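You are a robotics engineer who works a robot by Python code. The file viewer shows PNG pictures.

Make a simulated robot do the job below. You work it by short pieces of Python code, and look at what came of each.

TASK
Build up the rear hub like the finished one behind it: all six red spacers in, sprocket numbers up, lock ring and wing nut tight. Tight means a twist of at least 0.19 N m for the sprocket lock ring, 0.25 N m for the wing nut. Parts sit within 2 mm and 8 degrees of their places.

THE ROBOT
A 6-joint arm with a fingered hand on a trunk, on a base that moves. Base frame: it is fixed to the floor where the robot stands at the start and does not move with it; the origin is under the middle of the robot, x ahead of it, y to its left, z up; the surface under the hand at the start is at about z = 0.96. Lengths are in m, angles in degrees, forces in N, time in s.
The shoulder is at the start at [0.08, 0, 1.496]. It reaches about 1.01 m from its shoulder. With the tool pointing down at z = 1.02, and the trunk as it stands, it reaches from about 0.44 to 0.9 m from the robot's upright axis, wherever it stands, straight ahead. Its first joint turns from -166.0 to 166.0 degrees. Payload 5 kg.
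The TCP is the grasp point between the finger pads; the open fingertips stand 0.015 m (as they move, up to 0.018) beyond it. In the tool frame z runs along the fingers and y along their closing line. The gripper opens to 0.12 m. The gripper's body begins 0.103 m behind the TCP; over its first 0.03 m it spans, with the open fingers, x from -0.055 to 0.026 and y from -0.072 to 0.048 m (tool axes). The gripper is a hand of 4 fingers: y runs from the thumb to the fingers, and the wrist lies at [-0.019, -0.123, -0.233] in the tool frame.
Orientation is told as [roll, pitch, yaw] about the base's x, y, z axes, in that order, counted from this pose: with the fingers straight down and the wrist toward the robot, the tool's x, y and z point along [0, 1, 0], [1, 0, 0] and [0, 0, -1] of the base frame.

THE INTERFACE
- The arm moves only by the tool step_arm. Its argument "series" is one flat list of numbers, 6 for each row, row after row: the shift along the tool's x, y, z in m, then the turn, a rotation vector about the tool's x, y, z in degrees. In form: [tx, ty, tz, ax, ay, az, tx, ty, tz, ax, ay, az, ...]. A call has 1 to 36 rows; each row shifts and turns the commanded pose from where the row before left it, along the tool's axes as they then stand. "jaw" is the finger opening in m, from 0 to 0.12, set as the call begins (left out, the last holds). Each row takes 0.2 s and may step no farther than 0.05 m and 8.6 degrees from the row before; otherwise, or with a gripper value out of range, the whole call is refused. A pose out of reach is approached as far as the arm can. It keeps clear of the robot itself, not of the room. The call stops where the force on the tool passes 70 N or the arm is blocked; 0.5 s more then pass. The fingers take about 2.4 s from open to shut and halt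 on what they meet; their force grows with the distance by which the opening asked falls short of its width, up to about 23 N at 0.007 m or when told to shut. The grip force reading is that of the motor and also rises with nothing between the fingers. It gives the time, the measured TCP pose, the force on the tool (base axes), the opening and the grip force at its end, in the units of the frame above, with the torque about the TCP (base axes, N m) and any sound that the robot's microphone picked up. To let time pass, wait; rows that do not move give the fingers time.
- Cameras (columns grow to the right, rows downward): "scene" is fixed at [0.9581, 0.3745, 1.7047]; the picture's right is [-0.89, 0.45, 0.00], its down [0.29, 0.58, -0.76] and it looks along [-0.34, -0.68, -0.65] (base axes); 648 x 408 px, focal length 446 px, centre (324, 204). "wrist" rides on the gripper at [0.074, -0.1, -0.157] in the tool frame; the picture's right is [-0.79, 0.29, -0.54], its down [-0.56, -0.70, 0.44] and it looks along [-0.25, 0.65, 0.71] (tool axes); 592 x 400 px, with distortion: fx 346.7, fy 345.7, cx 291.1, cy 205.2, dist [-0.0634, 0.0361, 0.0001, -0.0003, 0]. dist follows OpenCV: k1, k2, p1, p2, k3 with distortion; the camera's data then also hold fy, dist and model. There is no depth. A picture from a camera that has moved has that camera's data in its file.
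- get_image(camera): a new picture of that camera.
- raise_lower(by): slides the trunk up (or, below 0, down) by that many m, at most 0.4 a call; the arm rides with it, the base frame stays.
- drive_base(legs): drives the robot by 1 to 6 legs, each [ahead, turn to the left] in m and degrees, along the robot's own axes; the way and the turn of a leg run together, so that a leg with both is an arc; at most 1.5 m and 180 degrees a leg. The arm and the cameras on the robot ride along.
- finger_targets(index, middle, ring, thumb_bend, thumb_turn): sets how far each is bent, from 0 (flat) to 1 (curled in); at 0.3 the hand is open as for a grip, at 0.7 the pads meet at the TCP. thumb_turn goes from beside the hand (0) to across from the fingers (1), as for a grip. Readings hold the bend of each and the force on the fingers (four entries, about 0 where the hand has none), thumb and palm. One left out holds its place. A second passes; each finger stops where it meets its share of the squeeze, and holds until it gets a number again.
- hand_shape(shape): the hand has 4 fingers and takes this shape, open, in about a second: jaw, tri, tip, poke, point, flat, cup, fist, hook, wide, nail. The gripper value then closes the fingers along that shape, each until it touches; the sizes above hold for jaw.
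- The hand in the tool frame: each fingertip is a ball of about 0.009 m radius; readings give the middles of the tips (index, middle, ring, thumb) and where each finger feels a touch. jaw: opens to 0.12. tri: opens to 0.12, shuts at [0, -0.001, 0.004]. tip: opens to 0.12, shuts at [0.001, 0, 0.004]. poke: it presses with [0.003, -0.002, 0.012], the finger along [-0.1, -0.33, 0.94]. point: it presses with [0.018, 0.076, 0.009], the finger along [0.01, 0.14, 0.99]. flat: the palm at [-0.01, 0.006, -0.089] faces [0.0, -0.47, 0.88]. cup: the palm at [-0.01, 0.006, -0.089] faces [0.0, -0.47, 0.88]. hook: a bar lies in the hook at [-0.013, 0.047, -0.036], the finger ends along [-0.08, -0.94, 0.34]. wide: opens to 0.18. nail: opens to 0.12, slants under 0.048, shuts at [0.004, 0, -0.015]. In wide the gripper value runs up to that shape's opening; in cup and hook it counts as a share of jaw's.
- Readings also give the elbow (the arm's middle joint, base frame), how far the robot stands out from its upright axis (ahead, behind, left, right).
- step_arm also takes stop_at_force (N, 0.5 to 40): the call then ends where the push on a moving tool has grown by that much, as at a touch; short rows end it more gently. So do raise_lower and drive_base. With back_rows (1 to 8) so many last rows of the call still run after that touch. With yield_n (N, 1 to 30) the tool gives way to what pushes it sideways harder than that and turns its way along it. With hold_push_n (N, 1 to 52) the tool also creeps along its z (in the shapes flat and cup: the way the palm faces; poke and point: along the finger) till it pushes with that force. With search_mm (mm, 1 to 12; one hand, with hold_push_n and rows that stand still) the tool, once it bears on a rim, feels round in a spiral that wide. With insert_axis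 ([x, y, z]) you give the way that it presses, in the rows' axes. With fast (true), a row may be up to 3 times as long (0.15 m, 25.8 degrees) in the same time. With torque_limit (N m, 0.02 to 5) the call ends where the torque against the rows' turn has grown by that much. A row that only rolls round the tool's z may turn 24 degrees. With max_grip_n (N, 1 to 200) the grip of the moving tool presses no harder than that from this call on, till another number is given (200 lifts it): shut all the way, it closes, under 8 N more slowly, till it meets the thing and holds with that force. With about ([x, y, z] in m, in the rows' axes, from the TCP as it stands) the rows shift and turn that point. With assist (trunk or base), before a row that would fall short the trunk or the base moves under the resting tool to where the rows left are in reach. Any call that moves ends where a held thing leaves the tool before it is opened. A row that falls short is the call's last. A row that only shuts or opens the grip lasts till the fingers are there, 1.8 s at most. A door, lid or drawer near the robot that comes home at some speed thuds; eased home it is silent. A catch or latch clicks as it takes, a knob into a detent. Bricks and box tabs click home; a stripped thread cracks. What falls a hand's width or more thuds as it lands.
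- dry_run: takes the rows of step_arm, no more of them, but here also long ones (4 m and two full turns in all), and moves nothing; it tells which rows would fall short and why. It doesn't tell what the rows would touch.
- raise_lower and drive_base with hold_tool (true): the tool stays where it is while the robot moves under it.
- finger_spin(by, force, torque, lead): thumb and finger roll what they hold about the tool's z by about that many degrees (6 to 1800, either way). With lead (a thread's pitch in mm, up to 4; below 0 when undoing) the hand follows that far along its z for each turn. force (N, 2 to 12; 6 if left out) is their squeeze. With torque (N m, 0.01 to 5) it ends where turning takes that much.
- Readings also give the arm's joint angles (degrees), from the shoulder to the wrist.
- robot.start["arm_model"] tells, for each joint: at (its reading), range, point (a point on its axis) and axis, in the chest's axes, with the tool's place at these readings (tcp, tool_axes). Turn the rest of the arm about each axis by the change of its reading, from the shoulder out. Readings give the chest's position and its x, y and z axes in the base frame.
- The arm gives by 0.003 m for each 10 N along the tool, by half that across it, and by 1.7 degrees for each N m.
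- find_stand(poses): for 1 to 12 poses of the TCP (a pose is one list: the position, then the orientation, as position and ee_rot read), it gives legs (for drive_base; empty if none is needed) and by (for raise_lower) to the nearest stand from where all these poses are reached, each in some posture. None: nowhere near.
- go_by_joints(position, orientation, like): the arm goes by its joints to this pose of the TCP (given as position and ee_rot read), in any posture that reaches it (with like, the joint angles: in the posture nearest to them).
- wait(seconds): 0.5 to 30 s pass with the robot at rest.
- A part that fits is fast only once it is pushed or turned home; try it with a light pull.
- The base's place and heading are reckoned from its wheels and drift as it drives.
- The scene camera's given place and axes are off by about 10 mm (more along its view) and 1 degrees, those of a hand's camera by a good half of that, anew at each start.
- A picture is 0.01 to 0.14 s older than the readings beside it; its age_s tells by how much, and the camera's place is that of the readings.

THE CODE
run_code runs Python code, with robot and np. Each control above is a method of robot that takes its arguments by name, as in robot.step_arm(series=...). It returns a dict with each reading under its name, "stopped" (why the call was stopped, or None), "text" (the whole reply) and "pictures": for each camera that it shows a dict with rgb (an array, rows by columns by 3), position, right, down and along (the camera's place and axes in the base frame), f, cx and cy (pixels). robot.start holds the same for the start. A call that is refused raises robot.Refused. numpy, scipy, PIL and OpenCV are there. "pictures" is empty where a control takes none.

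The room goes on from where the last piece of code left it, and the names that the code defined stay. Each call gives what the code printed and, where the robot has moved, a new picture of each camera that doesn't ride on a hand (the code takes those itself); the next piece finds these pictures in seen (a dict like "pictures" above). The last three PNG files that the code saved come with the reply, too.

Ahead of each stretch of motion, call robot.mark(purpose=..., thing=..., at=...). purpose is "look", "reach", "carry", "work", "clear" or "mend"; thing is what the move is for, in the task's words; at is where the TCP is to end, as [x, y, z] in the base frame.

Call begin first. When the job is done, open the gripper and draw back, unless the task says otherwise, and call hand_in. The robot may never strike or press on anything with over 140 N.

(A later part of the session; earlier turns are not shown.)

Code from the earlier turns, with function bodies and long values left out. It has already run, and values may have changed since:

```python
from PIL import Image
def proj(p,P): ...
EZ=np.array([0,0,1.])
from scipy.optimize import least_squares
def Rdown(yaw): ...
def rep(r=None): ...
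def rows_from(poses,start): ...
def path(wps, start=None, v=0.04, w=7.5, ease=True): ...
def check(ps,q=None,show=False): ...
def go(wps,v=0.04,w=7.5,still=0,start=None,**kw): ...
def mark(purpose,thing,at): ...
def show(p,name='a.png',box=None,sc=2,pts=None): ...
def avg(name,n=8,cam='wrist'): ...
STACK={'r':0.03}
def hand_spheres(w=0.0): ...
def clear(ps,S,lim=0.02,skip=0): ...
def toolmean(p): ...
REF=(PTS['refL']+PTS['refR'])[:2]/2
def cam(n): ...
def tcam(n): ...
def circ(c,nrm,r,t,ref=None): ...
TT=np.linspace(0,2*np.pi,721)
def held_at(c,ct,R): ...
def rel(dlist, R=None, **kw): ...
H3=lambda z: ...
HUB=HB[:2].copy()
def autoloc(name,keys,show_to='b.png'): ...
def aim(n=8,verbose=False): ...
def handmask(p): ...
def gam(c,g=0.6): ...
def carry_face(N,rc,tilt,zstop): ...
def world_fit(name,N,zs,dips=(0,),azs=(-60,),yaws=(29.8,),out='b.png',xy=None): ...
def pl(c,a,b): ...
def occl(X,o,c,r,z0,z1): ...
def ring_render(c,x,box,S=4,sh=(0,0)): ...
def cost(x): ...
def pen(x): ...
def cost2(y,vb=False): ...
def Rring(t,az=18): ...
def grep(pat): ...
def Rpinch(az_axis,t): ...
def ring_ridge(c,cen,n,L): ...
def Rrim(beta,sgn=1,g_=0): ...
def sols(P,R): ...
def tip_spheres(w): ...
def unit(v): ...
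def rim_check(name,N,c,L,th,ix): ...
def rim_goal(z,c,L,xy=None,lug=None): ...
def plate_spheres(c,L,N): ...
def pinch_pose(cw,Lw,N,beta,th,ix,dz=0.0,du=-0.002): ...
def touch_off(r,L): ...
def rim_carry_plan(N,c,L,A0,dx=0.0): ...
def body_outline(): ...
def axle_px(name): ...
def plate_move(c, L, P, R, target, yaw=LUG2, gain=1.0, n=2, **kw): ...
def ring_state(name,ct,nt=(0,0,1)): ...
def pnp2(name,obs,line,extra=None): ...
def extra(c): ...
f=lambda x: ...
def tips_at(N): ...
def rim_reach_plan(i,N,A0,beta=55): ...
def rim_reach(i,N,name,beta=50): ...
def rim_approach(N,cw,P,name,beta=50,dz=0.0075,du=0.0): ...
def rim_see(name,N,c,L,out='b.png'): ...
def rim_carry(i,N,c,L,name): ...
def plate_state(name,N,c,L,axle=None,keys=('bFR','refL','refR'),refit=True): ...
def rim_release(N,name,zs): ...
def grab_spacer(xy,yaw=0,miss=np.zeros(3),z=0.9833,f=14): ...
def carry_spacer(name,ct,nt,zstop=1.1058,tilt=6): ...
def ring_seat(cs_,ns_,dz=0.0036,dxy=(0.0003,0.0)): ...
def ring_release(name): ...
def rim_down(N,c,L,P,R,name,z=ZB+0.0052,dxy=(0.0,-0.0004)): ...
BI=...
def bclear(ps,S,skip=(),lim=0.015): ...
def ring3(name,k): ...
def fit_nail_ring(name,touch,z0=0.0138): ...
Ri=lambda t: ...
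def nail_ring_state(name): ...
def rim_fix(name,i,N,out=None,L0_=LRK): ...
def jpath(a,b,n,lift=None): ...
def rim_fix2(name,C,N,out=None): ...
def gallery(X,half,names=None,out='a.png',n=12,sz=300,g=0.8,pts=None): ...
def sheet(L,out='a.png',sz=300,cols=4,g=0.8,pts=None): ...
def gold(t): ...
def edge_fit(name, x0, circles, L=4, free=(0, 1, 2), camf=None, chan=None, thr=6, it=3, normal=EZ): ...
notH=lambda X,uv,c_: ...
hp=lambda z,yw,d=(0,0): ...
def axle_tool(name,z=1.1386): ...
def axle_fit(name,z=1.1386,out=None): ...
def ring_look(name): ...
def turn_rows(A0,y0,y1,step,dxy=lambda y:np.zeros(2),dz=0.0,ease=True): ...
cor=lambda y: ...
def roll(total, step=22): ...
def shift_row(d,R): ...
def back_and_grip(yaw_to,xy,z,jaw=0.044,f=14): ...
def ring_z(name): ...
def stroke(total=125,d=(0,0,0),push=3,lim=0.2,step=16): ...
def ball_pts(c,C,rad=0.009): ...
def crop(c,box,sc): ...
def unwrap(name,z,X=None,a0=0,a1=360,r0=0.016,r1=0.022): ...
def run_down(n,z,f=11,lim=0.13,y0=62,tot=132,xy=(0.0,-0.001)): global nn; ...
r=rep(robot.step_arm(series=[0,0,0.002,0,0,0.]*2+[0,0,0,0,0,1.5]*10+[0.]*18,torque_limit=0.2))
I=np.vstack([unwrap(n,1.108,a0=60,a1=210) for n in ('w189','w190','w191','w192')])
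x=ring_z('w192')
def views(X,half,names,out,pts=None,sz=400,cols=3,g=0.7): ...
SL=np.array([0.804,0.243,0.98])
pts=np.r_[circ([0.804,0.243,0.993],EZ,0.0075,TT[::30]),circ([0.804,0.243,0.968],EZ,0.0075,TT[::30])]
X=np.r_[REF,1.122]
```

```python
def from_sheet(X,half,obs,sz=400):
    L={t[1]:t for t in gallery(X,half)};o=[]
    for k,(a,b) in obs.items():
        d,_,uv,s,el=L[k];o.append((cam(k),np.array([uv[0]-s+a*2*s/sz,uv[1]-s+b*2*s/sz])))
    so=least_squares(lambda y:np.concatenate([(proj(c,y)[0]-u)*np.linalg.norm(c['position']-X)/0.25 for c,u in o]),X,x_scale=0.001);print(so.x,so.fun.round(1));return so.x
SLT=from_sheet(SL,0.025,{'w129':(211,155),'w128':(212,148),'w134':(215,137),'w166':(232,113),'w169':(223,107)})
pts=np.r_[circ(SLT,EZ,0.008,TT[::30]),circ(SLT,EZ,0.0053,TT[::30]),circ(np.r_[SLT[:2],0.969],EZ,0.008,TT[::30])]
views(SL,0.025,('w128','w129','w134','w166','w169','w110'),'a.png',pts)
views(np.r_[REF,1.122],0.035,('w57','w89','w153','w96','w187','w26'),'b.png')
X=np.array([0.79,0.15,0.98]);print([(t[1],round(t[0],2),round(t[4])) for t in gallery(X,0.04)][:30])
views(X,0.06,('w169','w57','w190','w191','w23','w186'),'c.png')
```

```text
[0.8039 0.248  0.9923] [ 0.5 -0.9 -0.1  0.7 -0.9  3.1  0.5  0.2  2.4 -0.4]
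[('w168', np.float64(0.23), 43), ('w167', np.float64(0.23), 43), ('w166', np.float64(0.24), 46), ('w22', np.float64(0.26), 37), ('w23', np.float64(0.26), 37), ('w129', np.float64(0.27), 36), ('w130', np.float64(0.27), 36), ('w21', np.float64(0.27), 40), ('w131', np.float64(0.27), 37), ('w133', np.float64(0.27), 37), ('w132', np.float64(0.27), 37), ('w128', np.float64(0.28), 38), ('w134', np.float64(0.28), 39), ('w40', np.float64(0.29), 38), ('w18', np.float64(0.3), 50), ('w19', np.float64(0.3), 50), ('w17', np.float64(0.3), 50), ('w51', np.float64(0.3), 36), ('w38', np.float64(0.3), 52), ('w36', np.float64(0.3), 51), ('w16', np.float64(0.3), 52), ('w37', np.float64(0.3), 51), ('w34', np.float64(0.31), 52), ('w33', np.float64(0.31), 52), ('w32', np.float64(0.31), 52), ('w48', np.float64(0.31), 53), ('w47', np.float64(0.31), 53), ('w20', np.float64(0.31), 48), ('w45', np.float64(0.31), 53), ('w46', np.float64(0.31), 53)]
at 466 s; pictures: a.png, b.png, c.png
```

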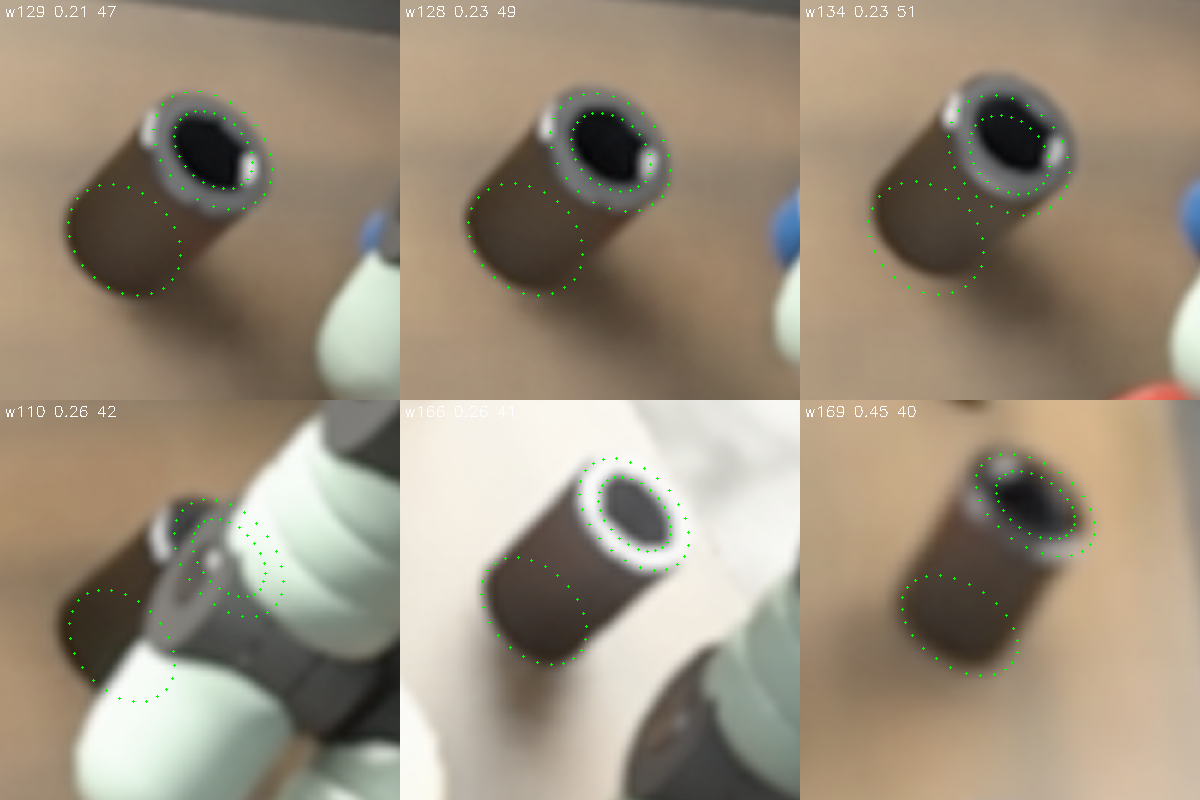

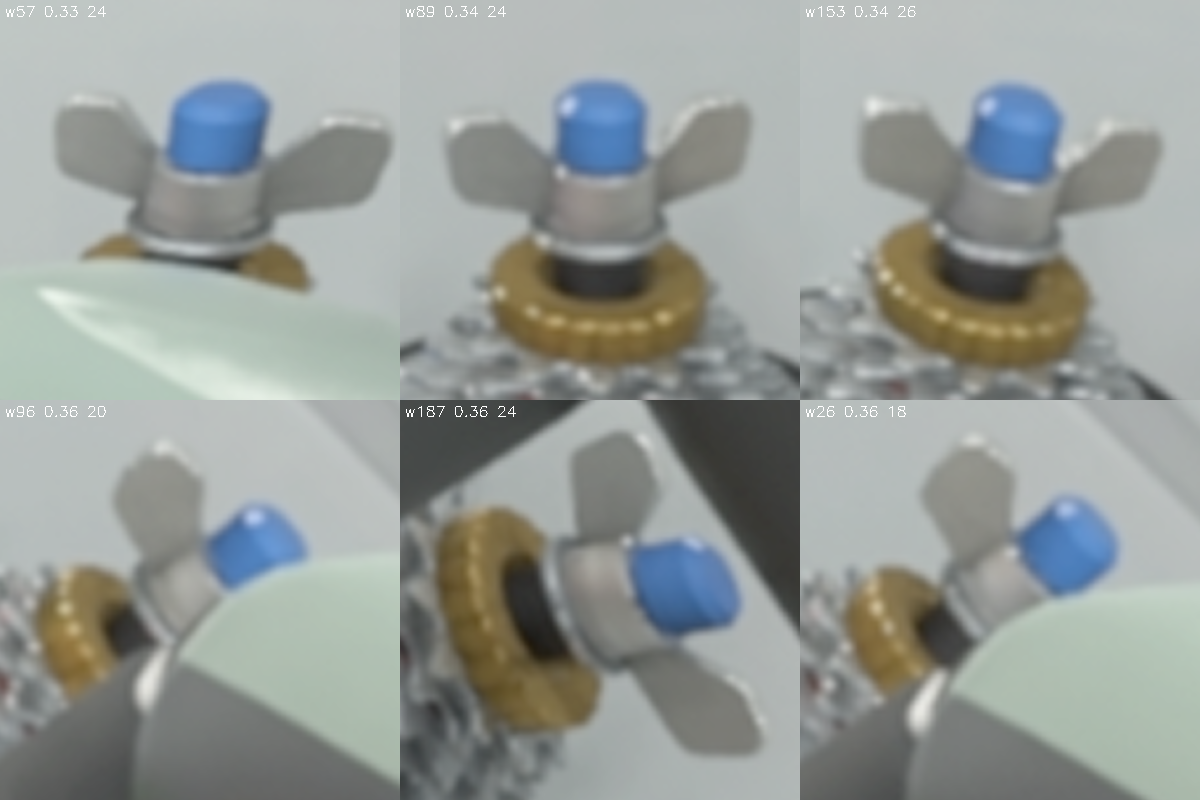

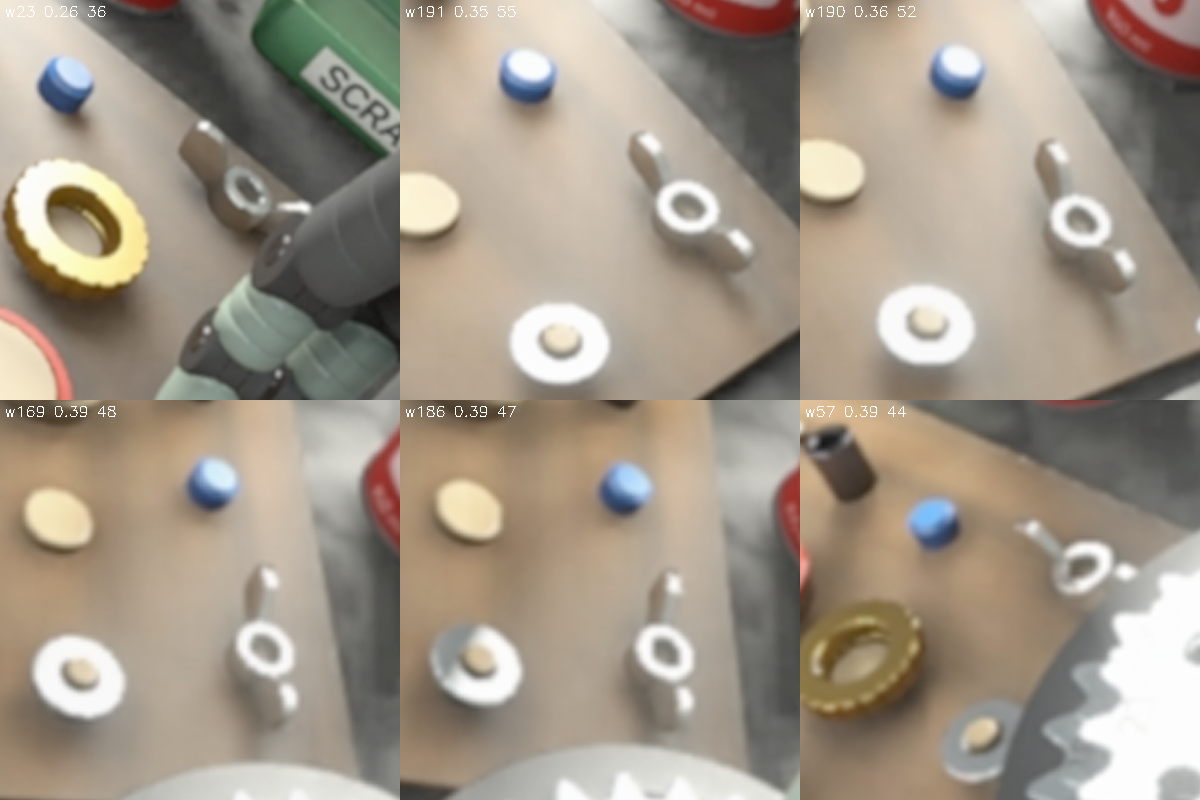

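```python
CP=from_sheet(X,0.06,{'w23':(70,78),'w191':(129,68),'w190':(159,65),'w169':(217,77),'w186':(230,82),'w57':(132,116)})
WN=from_sheet(X,0.06,{'w23':(247,188),'w191':(288,206),'w190':(281,221),'w169':(265,250),'w186':(265,252),'w57':(284,166)})
WS=from_sheet(X,0.06,{'w191':(160,344),'w190':(126,325),'w169':(79,277),'w186':(76,265)})
WA=from_sheet(X,0.06,{'w23':(205,126),'w191':(246,141),'w190':(251,148),'w169':(268,175),'w186':(274,180),'w57':(230,125)})
WB=from_sheet(X,0.06,{'w23':(300,208),'w191':(341,241),'w190':(328,263),'w169':(289,293),'w186':(285,299),'w57':(325,172)})
BI['sleeve']=(*SLT[:2],0.008,SLT[2]);BI['cap']=(*CP[:2],0.008,CP[2]);BI['washer']=(*WS[:2],0.0125,WS[2]+0.003);BI['wing']=(*WN[:2],0.011,WN[2]);BI['wingA']=(*WA[:2],0.007,WA[2]);BI['wingB']=(*WB[:2],0.007,WB[2])
can=np.array([0.905,0.225]);pts=np.concatenate([circ([*can,z],EZ,0.033,TT[::15]) for z in (0.962,1.03,1.10,1.165)])
show(gam(cam('w169'),0.8),'a.png',(240,0,420,180),5,pts=pts);show(gam(cam('w128'),0.8),'b.png',(180,0,400,160),4.5,pts=pts);show(gam(cam('S2'),0.8),'c.png',(170,250,260,360),8,pts=pts)
for yaw in (-60,-45,-30,-15,0,15,30,45,60):
    print(yaw,end=' ');e=[(np.r_[SLT[:2],0.993],Rdown(yaw))];clear(e,hand_spheres(0.026),0.04);bclear(e,hand_spheres(0.026),skip=('sleeve',))
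```

```text
[0.8044 0.2022 0.9759] [ 0.2 -1.  -1.2 -0.6  0.7  0.1  1.6  1.2 -0.2  1.2 -1.6  1.5]
[0.8121 0.137  0.9782] [-0.1  0.6 -0.8 -0.7  0.8 -0.   1.5  0.   0.1  1.  -1.4  1.1]
[0.7507 0.117  0.9816] [-0.7 -0.4  0.8  0.8  0.5 -0.4 -0.5  0.1]
[0.8131 0.1602 0.9848] [-0.7  1.6 -0.8 -1.4  2.2  0.6  1.7  0.6 -0.2  0.7 -2.6  0.7]
[0.8146 0.1179 0.9838] [ 1.4  1.4 -1.9 -2.3 -1.2 -1.6  1.3  1.6  0.1  1.1  0.7  0.6]
-60 clear {'table': (0.0115, 0), 'can': (0.0202, 0), 'board': (-0.0105, 0)}
{'cap': (9.2, 0)}
-45 clear {'table': (0.0115, 0), 'can': (0.0113, 0), 'board': (-0.0105, 0)}
{'cap': (10.9, 0)}
-30 clear {'table': (0.0115, 0), 'can': (0.0072, 0), 'board': (-0.0105, 0)}
{'cap': (14.8, 0), 'p5': (12.5, 0)}
-15 clear {'table': (0.0115, 0), 'can': (0.0091, 0), 'board': (-0.0105, 0)}
{'p5': (8.2, 0)}
0 clear {'table': (0.0115, 0), 'can': (0.0073, 0), 'board': (-0.0105, 0)}
{'p5': (5.4, 0)}
15 clear {'table': (0.0115, 0), 'can': (0.0102, 0), 'board': (-0.0105, 0)}
{'p5': (4.5, 0)}
30 clear {'table': (0.0115, 0), 'can': (0.0047, 0), 'board': (-0.0105, 0)}
{'peg': (11.4, 0), 'p5': (5.8, 0)}
45 clear {'table': (0.0115, 0), 'can': (0.0024, 0), 'board': (-0.0105, 0)}
{'peg': (8.0, 0), 'p5': (8.9, 0)}
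60 clear {'table': (0.0115, 0), 'can': (0.0047, 0), 'board': (-0.0105, 0)}
{'cap': (14.9, 0), 'peg': (7.5, 0), 'p5': (13.5, 0)}
at 466 s; pictures: a.png, b.png, c.png
```

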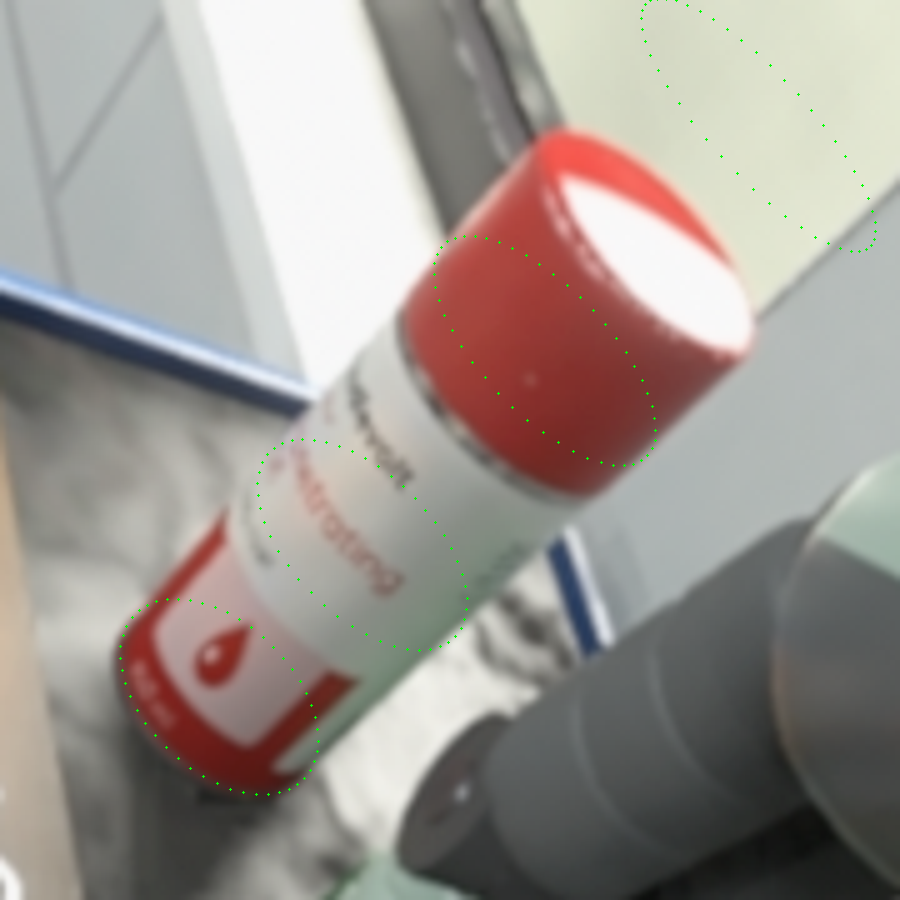

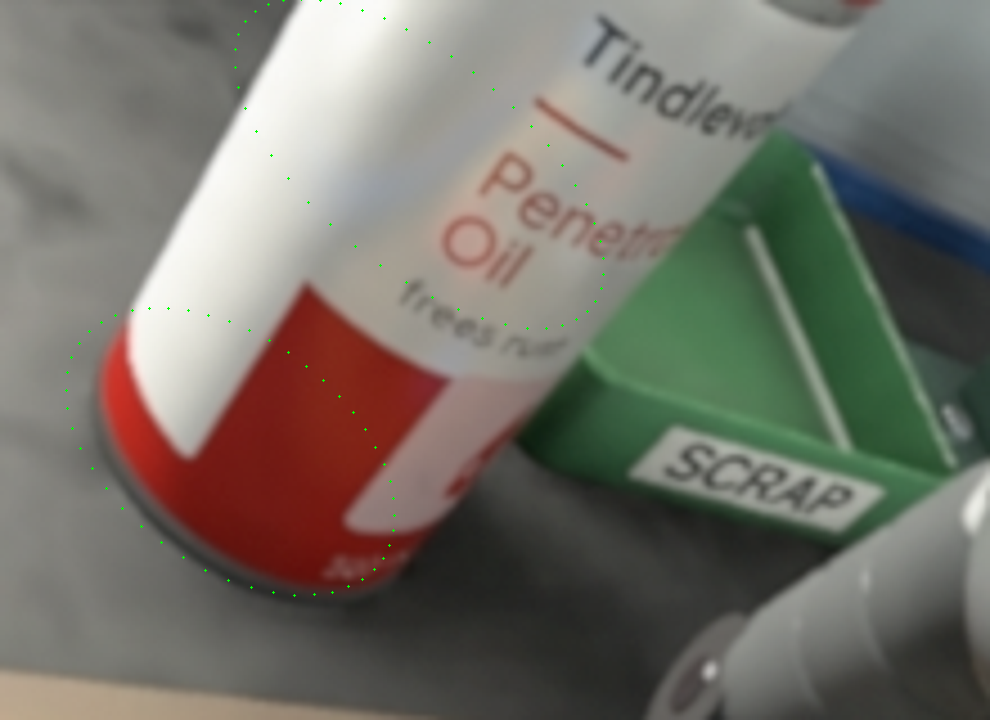

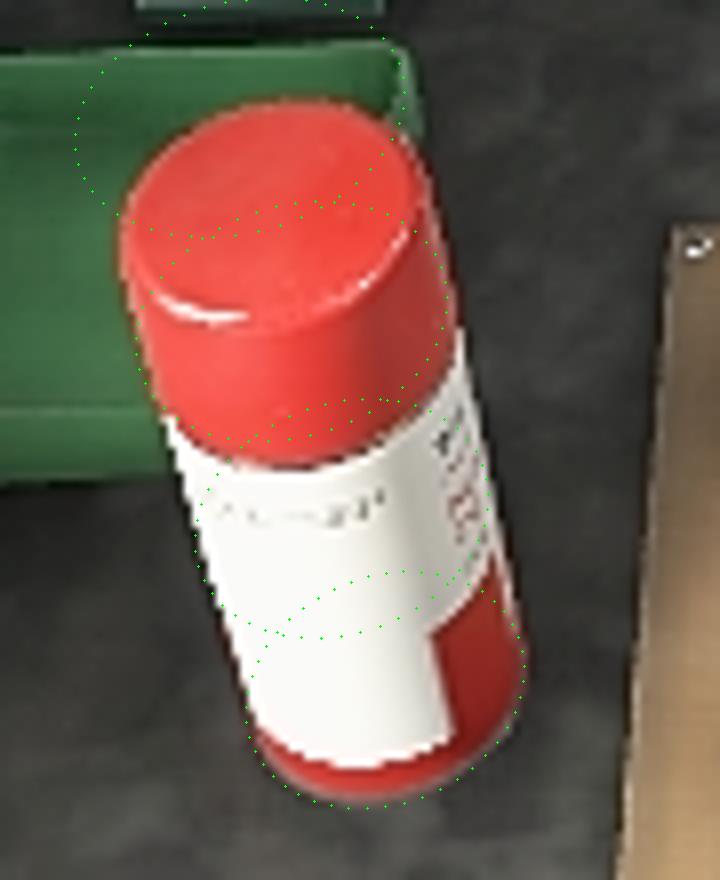

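```python
STACK['discs'].append((0.02,1.1085))
yaw=-55;A0=aim();print(A0[0]);P=A0[0]
end=(np.r_[SLT[:2],1.016]-Rdown(yaw)@[0.0,0.002,0],Rdown(yaw));top=np.r_[HUB+[-0.001,0.003],1.163]
d=end[0]-top
ps=[(P+[0,0,0.003],A0[1]),(P+[0,0,0.006],A0[1])]
ps+=path([(np.r_[HUB,1.142],Rdown(-3)),(top,Rdown(-10)),(top+d*[0.1,0.3,0.02],Rdown(-25)),(top+d*[0.45,0.75,0.5],Rdown(-46)),(end[0]+[-0.002,-0.001,0.022],Rdown(-54)),end],ps[-1],v=0.036,w=7.5)
assert check(ps);clear(ps[2:],hand_spheres(0.036),0.03);bclear(ps,hand_spheres(0.036))
mark('clear','lock ring',top)
n1=6
r=rep(robot.step_arm(series=rows_from(ps[:n1],A0),jaw=0.038));print(ps[n1-1][0])
mark('reach','black sleeve',[*SLT[:2],0.993])
r=rep(robot.step_arm(series=rows_from(ps[n1:],ps[n1-1])+[0.]*6,jaw=0.028))
p=avg('w193',6);P,R=toolmean(p);print('aim miss',P-end[0])
x,k,m=edge_fit('w193',SLT,[(0,0.008,None),(0,0.005,None)],free=(0,1));print(x,k,m,R.T@(x-P))
show(gam(cam('w193'),0.8),'a.png',(200,190,360,350),6,pts=np.r_[circ(x,EZ,0.008,TT[::20]),circ(np.r_[x[:2],0.969],EZ,0.008,TT[::20])])
```

```text
[ 0.7619 -0.0137  1.1163]
rows 14 margin [130.  74.  19. 126.   9.  92.] err 0.0 maxstep [ 9.  3.  9.  9.  4. 10.] end [ -34.   24.   81.  -38. -101.   80.]
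clear {'can': (0.0165, 11), 'hub': (0.0114, 0), 'board': (0.0125, 11)}
{}
t 468.2 P [0.7638 0.0554 1.161 ] rpy [ -0.1  -0.2 -22.7] F [0.1 0.1 0.9] T [ 0.054  0.002 -0.04 ] w 0.0375 gf 0.1 ff [0.1, 0.1, 0.1, 0.1, 0.1, 0.1] q [-7.0, 11.6, 0.0, 126.8, -18.2, -104.4, 19.8] stop None 
[0.7637 0.0555 1.1608]
t 470.8 P [0.8047 0.251  1.016 ] rpy [  0.2   0.1 -54.9] F [-0.4 -0.4 -1.2] T [0.005 0.013 0.01 ] w 0.0277 gf 0.1 ff [0.0, 0.0, 0.0, 0.1, 0.0, 0.0] q [-33.6, 24.0, 0.0, 80.9, -37.6, -100.8, 80.0] stop None 
aim miss [0.0018 0.0004 0.    ]
[0.8044 0.2491 0.9923] 175 0.38767604628732055 [-0.0008  0.0007  0.0237]
at 471 s; pictures: scene, a.png
```

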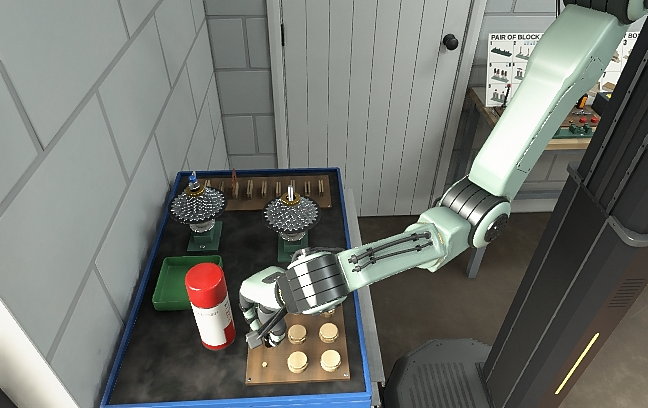

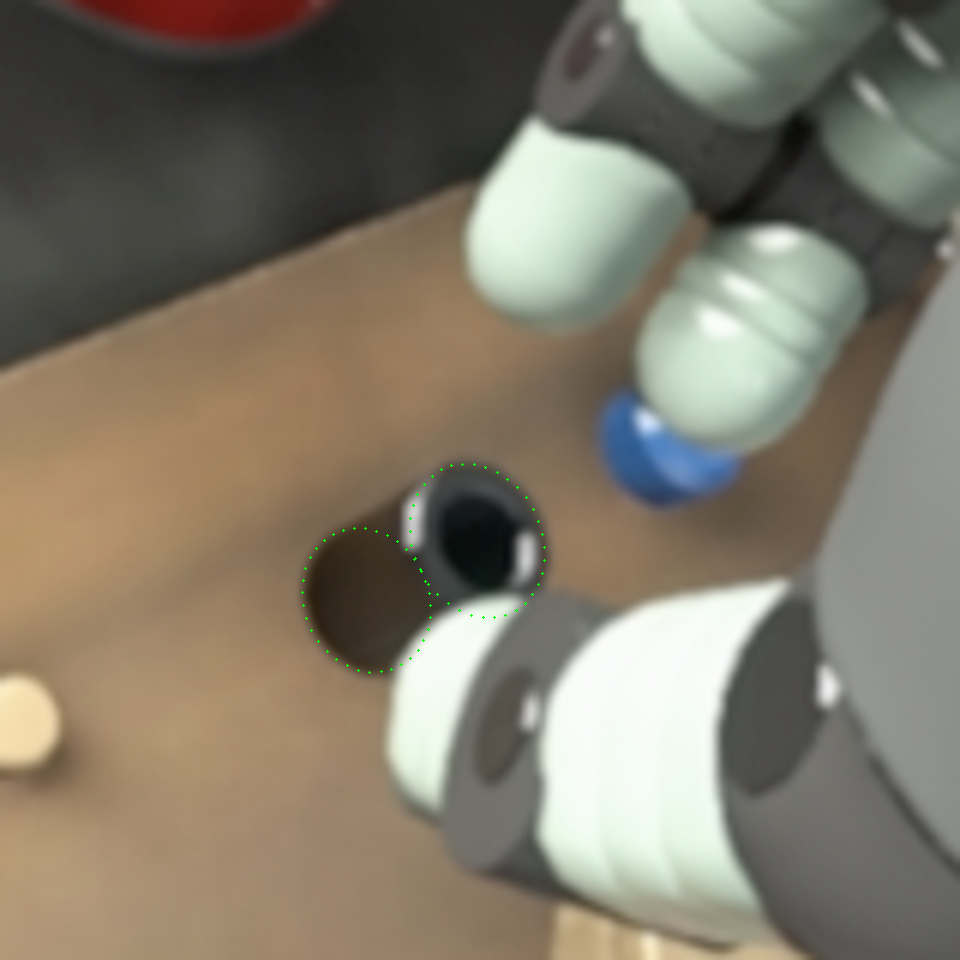

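```python
A0=aim();d=R@np.array([-0.0008,-0.0011,0.0]);print(d)
tg=(A0[0]+d+0.3*(P-A0[0])*[1,1,0]+[0,0,-0.024],A0[1])
r=go([(tg[0]+[0,0,0.012],tg[1]),tg],v=0.009,start=A0,still=1)
p=avg('w194',6);P,R=toolmean(p)
x,k,m=edge_fit('w194',x,[(0,0.008,None),(0,0.005,None)],free=(0,1));print(x,k,m,R.T@(x-P))
show(gam(cam('w194'),0.8),'b.png',(230,210,350,330),6,pts=np.r_[circ(x,EZ,0.008,TT[::20]),circ(np.r_[x[:2],0.969],EZ,0.008,TT[::20])])
xt=R.T@(x-P)
if abs(xt[0])<0.0025 and abs(xt[1]-0.002)<0.003:
    r=rep(robot.step_arm(series=[0.]*18,jaw=0.0,max_grip_n=14));print(r['fingertips'],r.get('touch'),r.get('mean force'))
    p=avg('w195',6);c=tcam('w195');xs,k,m=edge_fit('w195',xt,[(0,0.008,None),(0,0.005,None)],free=(0,1),camf=c);print(xs,k,m)
    show(gam(c,0.8),'a.png',(230,210,350,330),8,pts=np.r_[circ(xs,EZ,0.008,TT[::20]),circ(xs+[0,0,0.0235],EZ,0.008,TT[::20])])
```

```text
[-0.0013  0.0004  0.    ]
rows 4 margin [130.  89.  66. 126.  14.  90.] err 0.0 maxstep [0. 0. 1. 0. 1. 1.] end [-34.  23.  78. -37. -98.  82.]
t 471.9 P [0.8022 0.2497 0.994 ] rpy [  0.1   0.1 -54.9] F [ 0.1 -0.1  0. ] T [-0.037 -0.016 -0.02 ] w 0.0277 gf 0.1 ff [0.1, 0.1, 0.0, 0.0, 0.1, 0.0] q [-33.7, 23.0, 0.0, 78.4, -37.3, -98.2, 82.1] stop None 
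[0.8047 0.2499 0.9923] 176 0.24802588512086357 [0.0031 0.0007 0.0011]
at 472 s; pictures: scene, b.png
```

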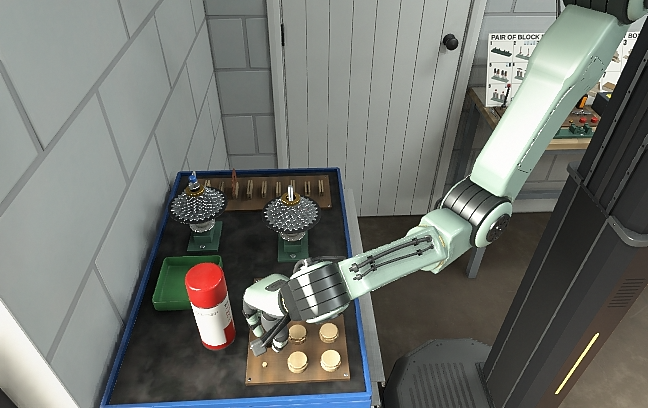

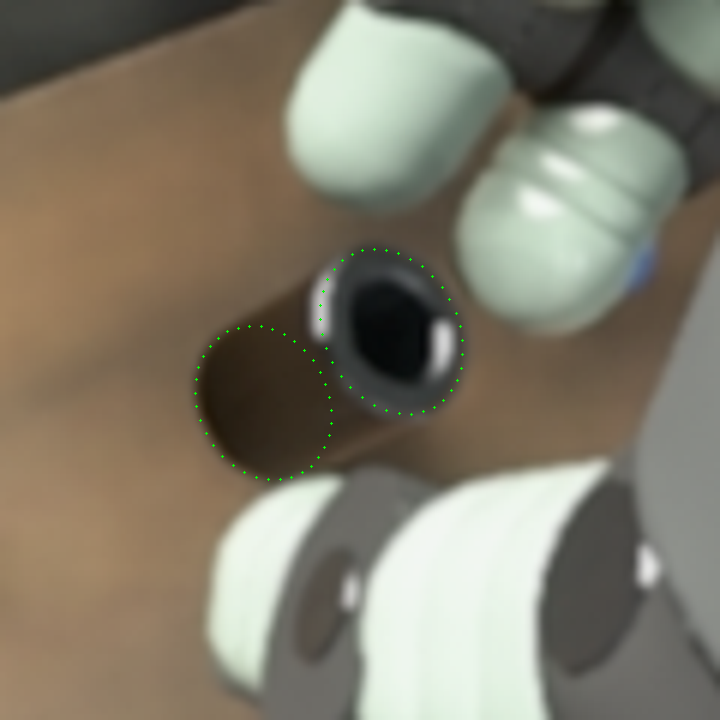

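```python
r=rep(robot.step_arm(series=[0.0012,-0.0004,0.001,0,0,0,0.001,-0.0003,0.0008,0,0,0]+[0.]*6))
p=avg('w195',6);P,R=toolmean(p);x,k,m=edge_fit('w195',x,[(0,0.008,None),(0,0.005,None)],free=(0,1));xt=R.T@(x-P);print(x,k,m,xt)
if abs(xt[0])<0.002 and abs(xt[1]-0.002)<0.003:
    r=rep(robot.step_arm(series=[0.]*18,jaw=0.0,max_grip_n=14));print(r['fingertips'],r.get('touch'),r.get('mean force'))
    p=avg('w196',6);c=tcam('w196');xs,k,m=edge_fit('w196',xt,[(0,0.008,None),(0,0.005,None)],free=(0,1),camf=c);print(xs,k,m)
    show(gam(c,0.8),'a.png',(230,210,350,330),8,pts=np.r_[circ(xs,EZ,0.008,TT[::20]),circ(xs+[0,0,0.0235],EZ,0.008,TT[::20])])
```

```text
t 472.6 P [0.8019 0.2516 0.989 ] rpy [  0.1   0.1 -54.9] F [ 0.5  0.2 -0.7] T [-0.006 -0.036  0.02 ] w 0.0277 gf 0.1 ff [0.0, 0.0, 0.0, 0.0, 0.1, 0.1] q [-33.8, 23.3, 0.0, 77.5, -37.3, -97.8, 82.6] stop None 
[0.8041 0.2501 0.9923] 165 0.4007919744658035 [ 0.0018  0.0011 -0.0027]
t 474.7 P [0.8018 0.2516 0.9891] rpy [  0.2   0.1 -54.9] F [-0.2 -0.6  0.4] T [ 0.021 -0.023  0.02 ] w 0.0082 gf 11.0 ff [6.8, 6.8, 0.1, 0.0, 9.3, 0.1] q [-33.8, 23.3, 0.0, 77.6, -37.3, -97.8, 82.6] stop None 
[[0.0109, 0.0135, 0.004], [-0.0108, 0.0104, 0.0049], [-0.0341, -0.007, -0.0749], [0.0008, -0.0127, 0.0034]] [[0.0076, 0.0103, 0.0035], [-0.0049, 0.0074, 0.0033], None, [0.0008, -0.0061, 0.0028]] [-0.18, -0.06, 0.38]
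[ 0.0021  0.0015 -0.0027] 159 0.3970590893950418
at 475 s; pictures: scene, a.png
```

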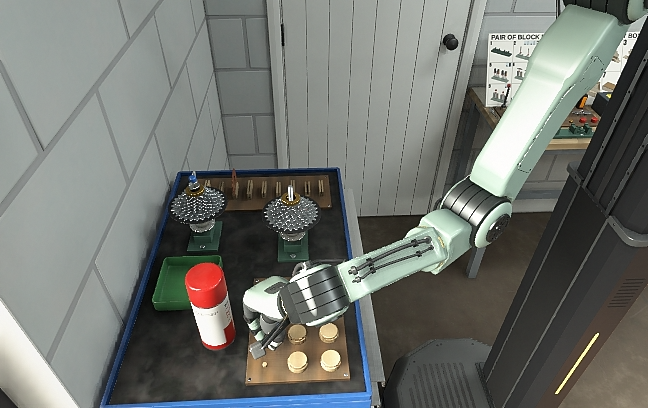

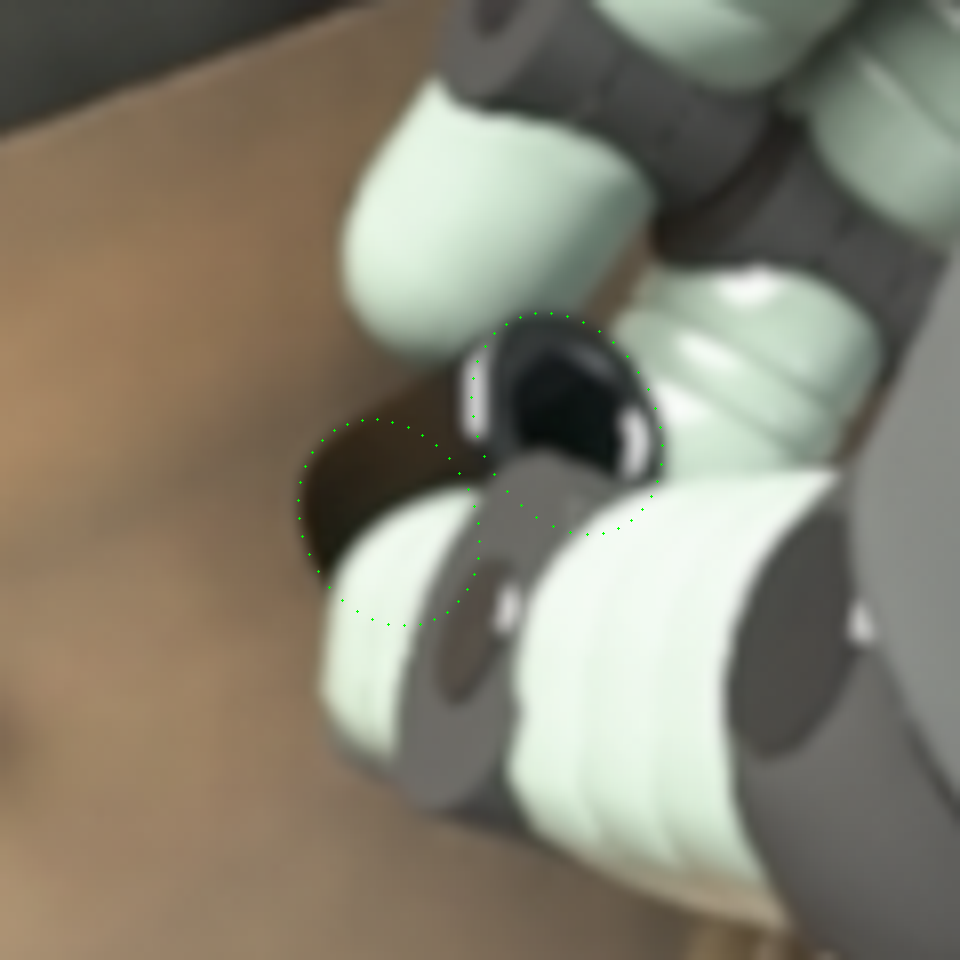

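```python
BI.pop('sleeve');cb=xs+[0,0,0.0235];A0=aim();P=A0[0];yawH=-5
end=held_at(np.r_[HUB+[0.0,-0.001],1.1386+0.007],cb,Rdown(yawH));d=end[0]-P
wps=[(P+[-0.0005,0,0.02],A0[1]),(P+d*[0.3,0.1,0.42],Rdown(-49)),(P+d*[0.75,0.5,0.9],Rdown(-30)),(P+d*[0.97,0.88,1.05],Rdown(-11)),end]
ps=[(P+[0,0,0.005],A0[1])];ps+=path(wps,ps[-1],v=0.036)
assert check(ps);clear(ps[2:],hand_spheres(0.012),0.03);clear(ps[2:],np.array([np.r_[cb-[0,0,0.008],0.011]]),0.02)
mark('carry','black sleeve',H3(1.125))
r=rep(robot.step_arm(series=rows_from(ps,A0)+[0.]*6));print(r['fingertips'],r.get('touch'))
def sleeve_look(name,xs):
    p=avg(name,6);c=tcam(name);P,R=toolmean(p)
    xs,k,m=edge_fit(name,xs,[(0,0.008,None),(0,0.005,None)],free=(0,1),camf=c,L=3);print('top in hand',xs,k,round(m,2))
    cw_=cam(name);b=P+R@(xs+[0,0,0.0235]);print('bottom by reading',((b-H3(1.1386))*1000).round(1))
    show(gam(cw_,0.7),'a.png',(235,225,335,325),9,pts=np.r_[circ(P+R@xs,EZ,0.008,TT[::20]),circ(b,EZ,0.008,TT[::20]),circ(H3(1.1386),EZ,0.005,TT[::30]),circ(H3(1.1085),EZ,0.0108,TT[::20])])
    avg('Stmp',12,'scene');show(gam(cam('Stmp'),0.8),'b.png',(272,166,308,206),24,pts=np.r_[circ(b,EZ,0.008,TT[::20]),circ(H3(1.1386),EZ,0.005,TT[::30])]);return xs,P,R
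xs,P,R=sleeve_look('w197',xs)
```

```text
rows 12 margin [130.  78.  18. 126.   9.  90.] err 0.0 maxstep [ 7.  2.  9.  9.  3. 10.] end [  10.   12.  128.    3. -103.   -4.]
clear {'can': (0.0272, 0), 'hub': (0.0156, 9)}
clear {'hub': (0.0026, 9)}
t 477.7 P [ 0.7608 -0.0199  1.1645] rpy [-0.1  0.1 -5.2] F [ 0.6 -0.2  0.5] T [-0.033 -0.025  0.   ] w 0.0067 gf 13.9 ff [7.5, 6.4, 0.0, 0.0, 11.3, 0.0] q [10.6, 12.0, 0.0, 127.4, 3.1, -102.5, -3.6] stop None 
[[0.0117, 0.0139, 0.0042], [-0.012, 0.0101, 0.0036], [-0.0334, -0.0055, -0.0787], [-0.0006, -0.0134, 0.0027]] [[0.0067, 0.0092, 0.0049], [-0.0059, 0.0069, 0.0041], None, [0.001, -0.0049, 0.0037]]
top in hand [ 0.0019  0.0019 -0.0027] 156 0.33
bottom by reading [ 2.  -4.1  5.6]
at 478 s; pictures: scene, a.png, b.png
```

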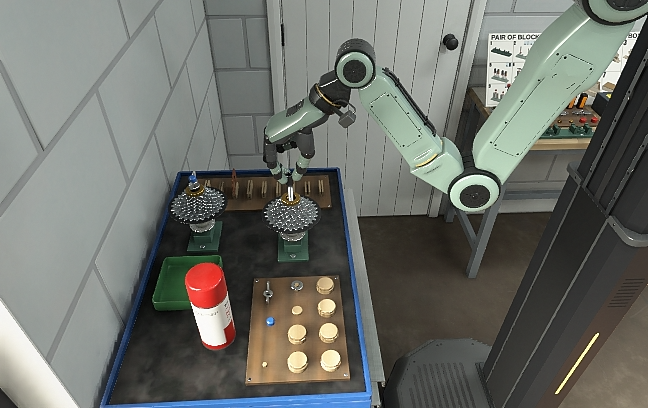

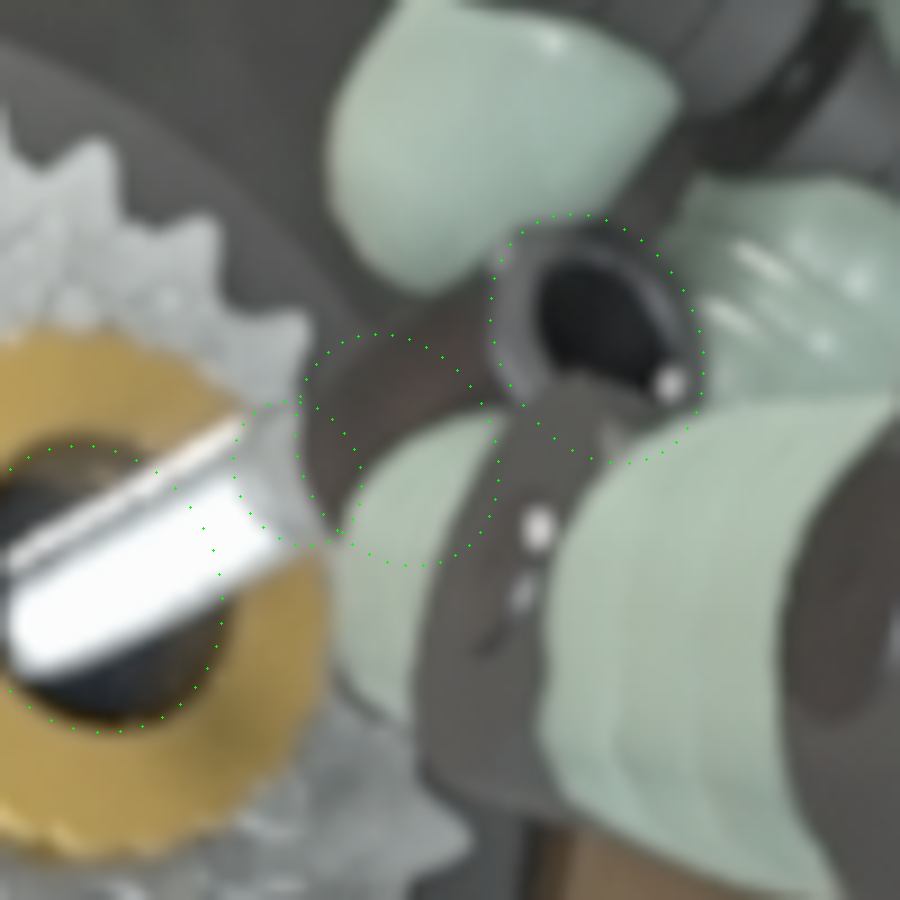

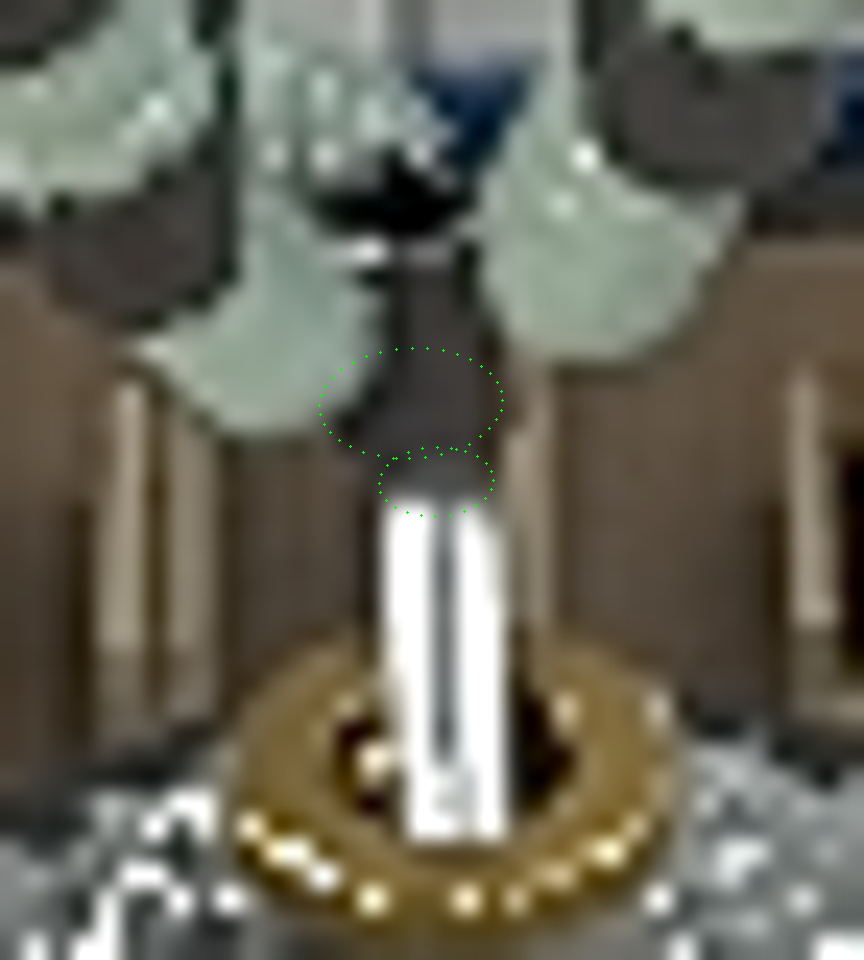

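```python
def hub_seen(name,out=None):
    c=cam(name);M=handmask(c);nh=lambda X,uv,c_:M[np.clip(uv[:,1].astype(int),0,399),np.clip(uv[:,0].astype(int),0,591)]==0
    far=lambda X,uv,c_:nh(X,uv,c_)&(((X-H3(1.108))@(H3(1.108)-c_['position']))>-0.0005)
    x,k,m=edge_fit(name,H3(1.108),[(0,0.0195,far),(0,0.0108,nh)],L=4,free=(0,1));print('hub seen at',((x[:2]-HUB)*1000).round(1),k,round(m,2))
    if out: u=proj(c,x)[0].astype(int);show(gam(c,0.7),out,(u[0]-40,u[1]-45,u[0]+60,u[1]+40),9,pts=np.r_[circ(x,EZ,0.0195,TT[::15]),circ(x,EZ,0.0108,TT[::20]),circ(np.r_[x[:2],1.1386],EZ,0.005,TT[::30])])
    return x
h=hub_seen('w197','a.png');b=P+R@(xs+[0,0,0.0235]);print('sleeve bottom - hub',((b-h)*1000).round(1),'aim-now',((aim()[0]-P)*1000).round(1))
obs=autoloc('w197',['bFR','refL']);print(obs)
```

```text
hub seen at [ 1.2 -0.9] 128 0.69
sleeve bottom - hub [ 0.8 -3.2 36.2] aim-now [-1.8  2.8  0.7]
{'bFR': (np.float64(114.17951766304348), np.float64(210.33044610507247)), 'refL': (np.float64(243.7205095202166), np.float64(172.47705827526516))}
at 478 s; pictures: scene, a.png
```

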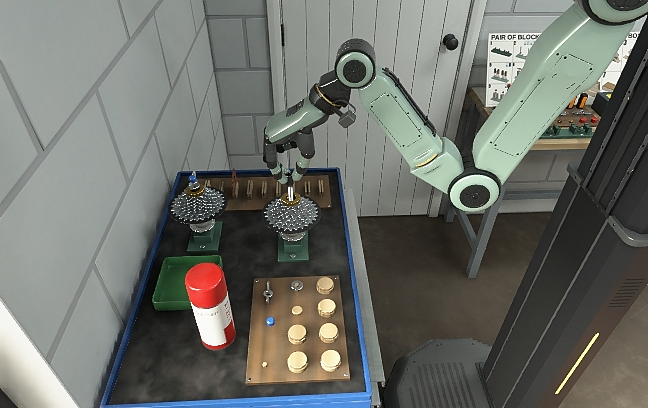

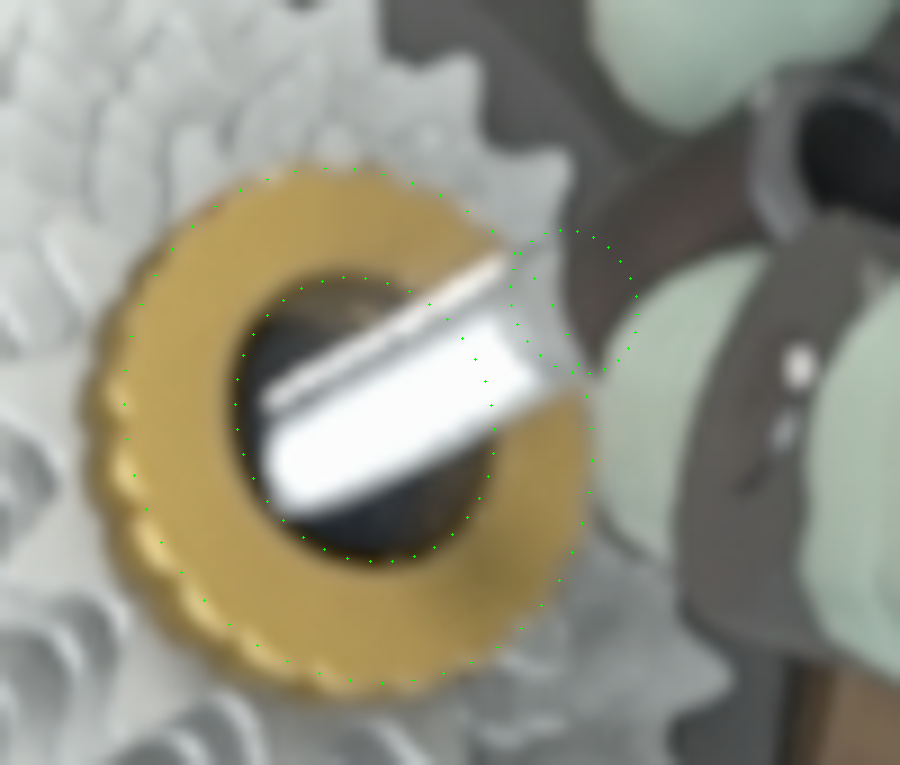

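```python
r=rel([[0.0003,0.0008,-0.0015],[0.0002,0.0005,-0.0015],[0,0,0]],R,stop_at_force=2);print(r.get('touch'))
xs,P,R=sleeve_look('w198',xs)
h=hub_seen('w198');b=P+R@(xs+[0,0,0.0235]);print('sleeve bottom - hub',((b-h)*1000).round(1),'aim-now',((aim()[0]-P)*1000).round(1))
```

```text
t 478.5 P [ 0.7599 -0.0177  1.1635] rpy [-0.2  0.1 -5.3] F [ 0.3 -0.4  0.3] T [-0.013  0.005  0.   ] w 0.0071 gf 14.2 ff [8.2, 6.7, 0.1, 0.0, 12.1, 0.0] q [10.2, 11.7, 0.0, 127.2, 2.9, -102.1, -3.4] stop None 
[[0.0071, 0.01, 0.0044], [-0.0061, 0.0072, 0.0035], None, [0.0011, -0.0045, 0.0035]]
top in hand [ 0.0018  0.0018 -0.0027] 155 0.4
bottom by reading [ 1.  -2.7  3.7]
hub seen at [ 0.3 -1.6] 122 0.6
sleeve bottom - hub [ 0.8 -1.1 34.3] aim-now [-0.5  2.6  0.1]
at 479 s; pictures: scene, a.png, b.png
```

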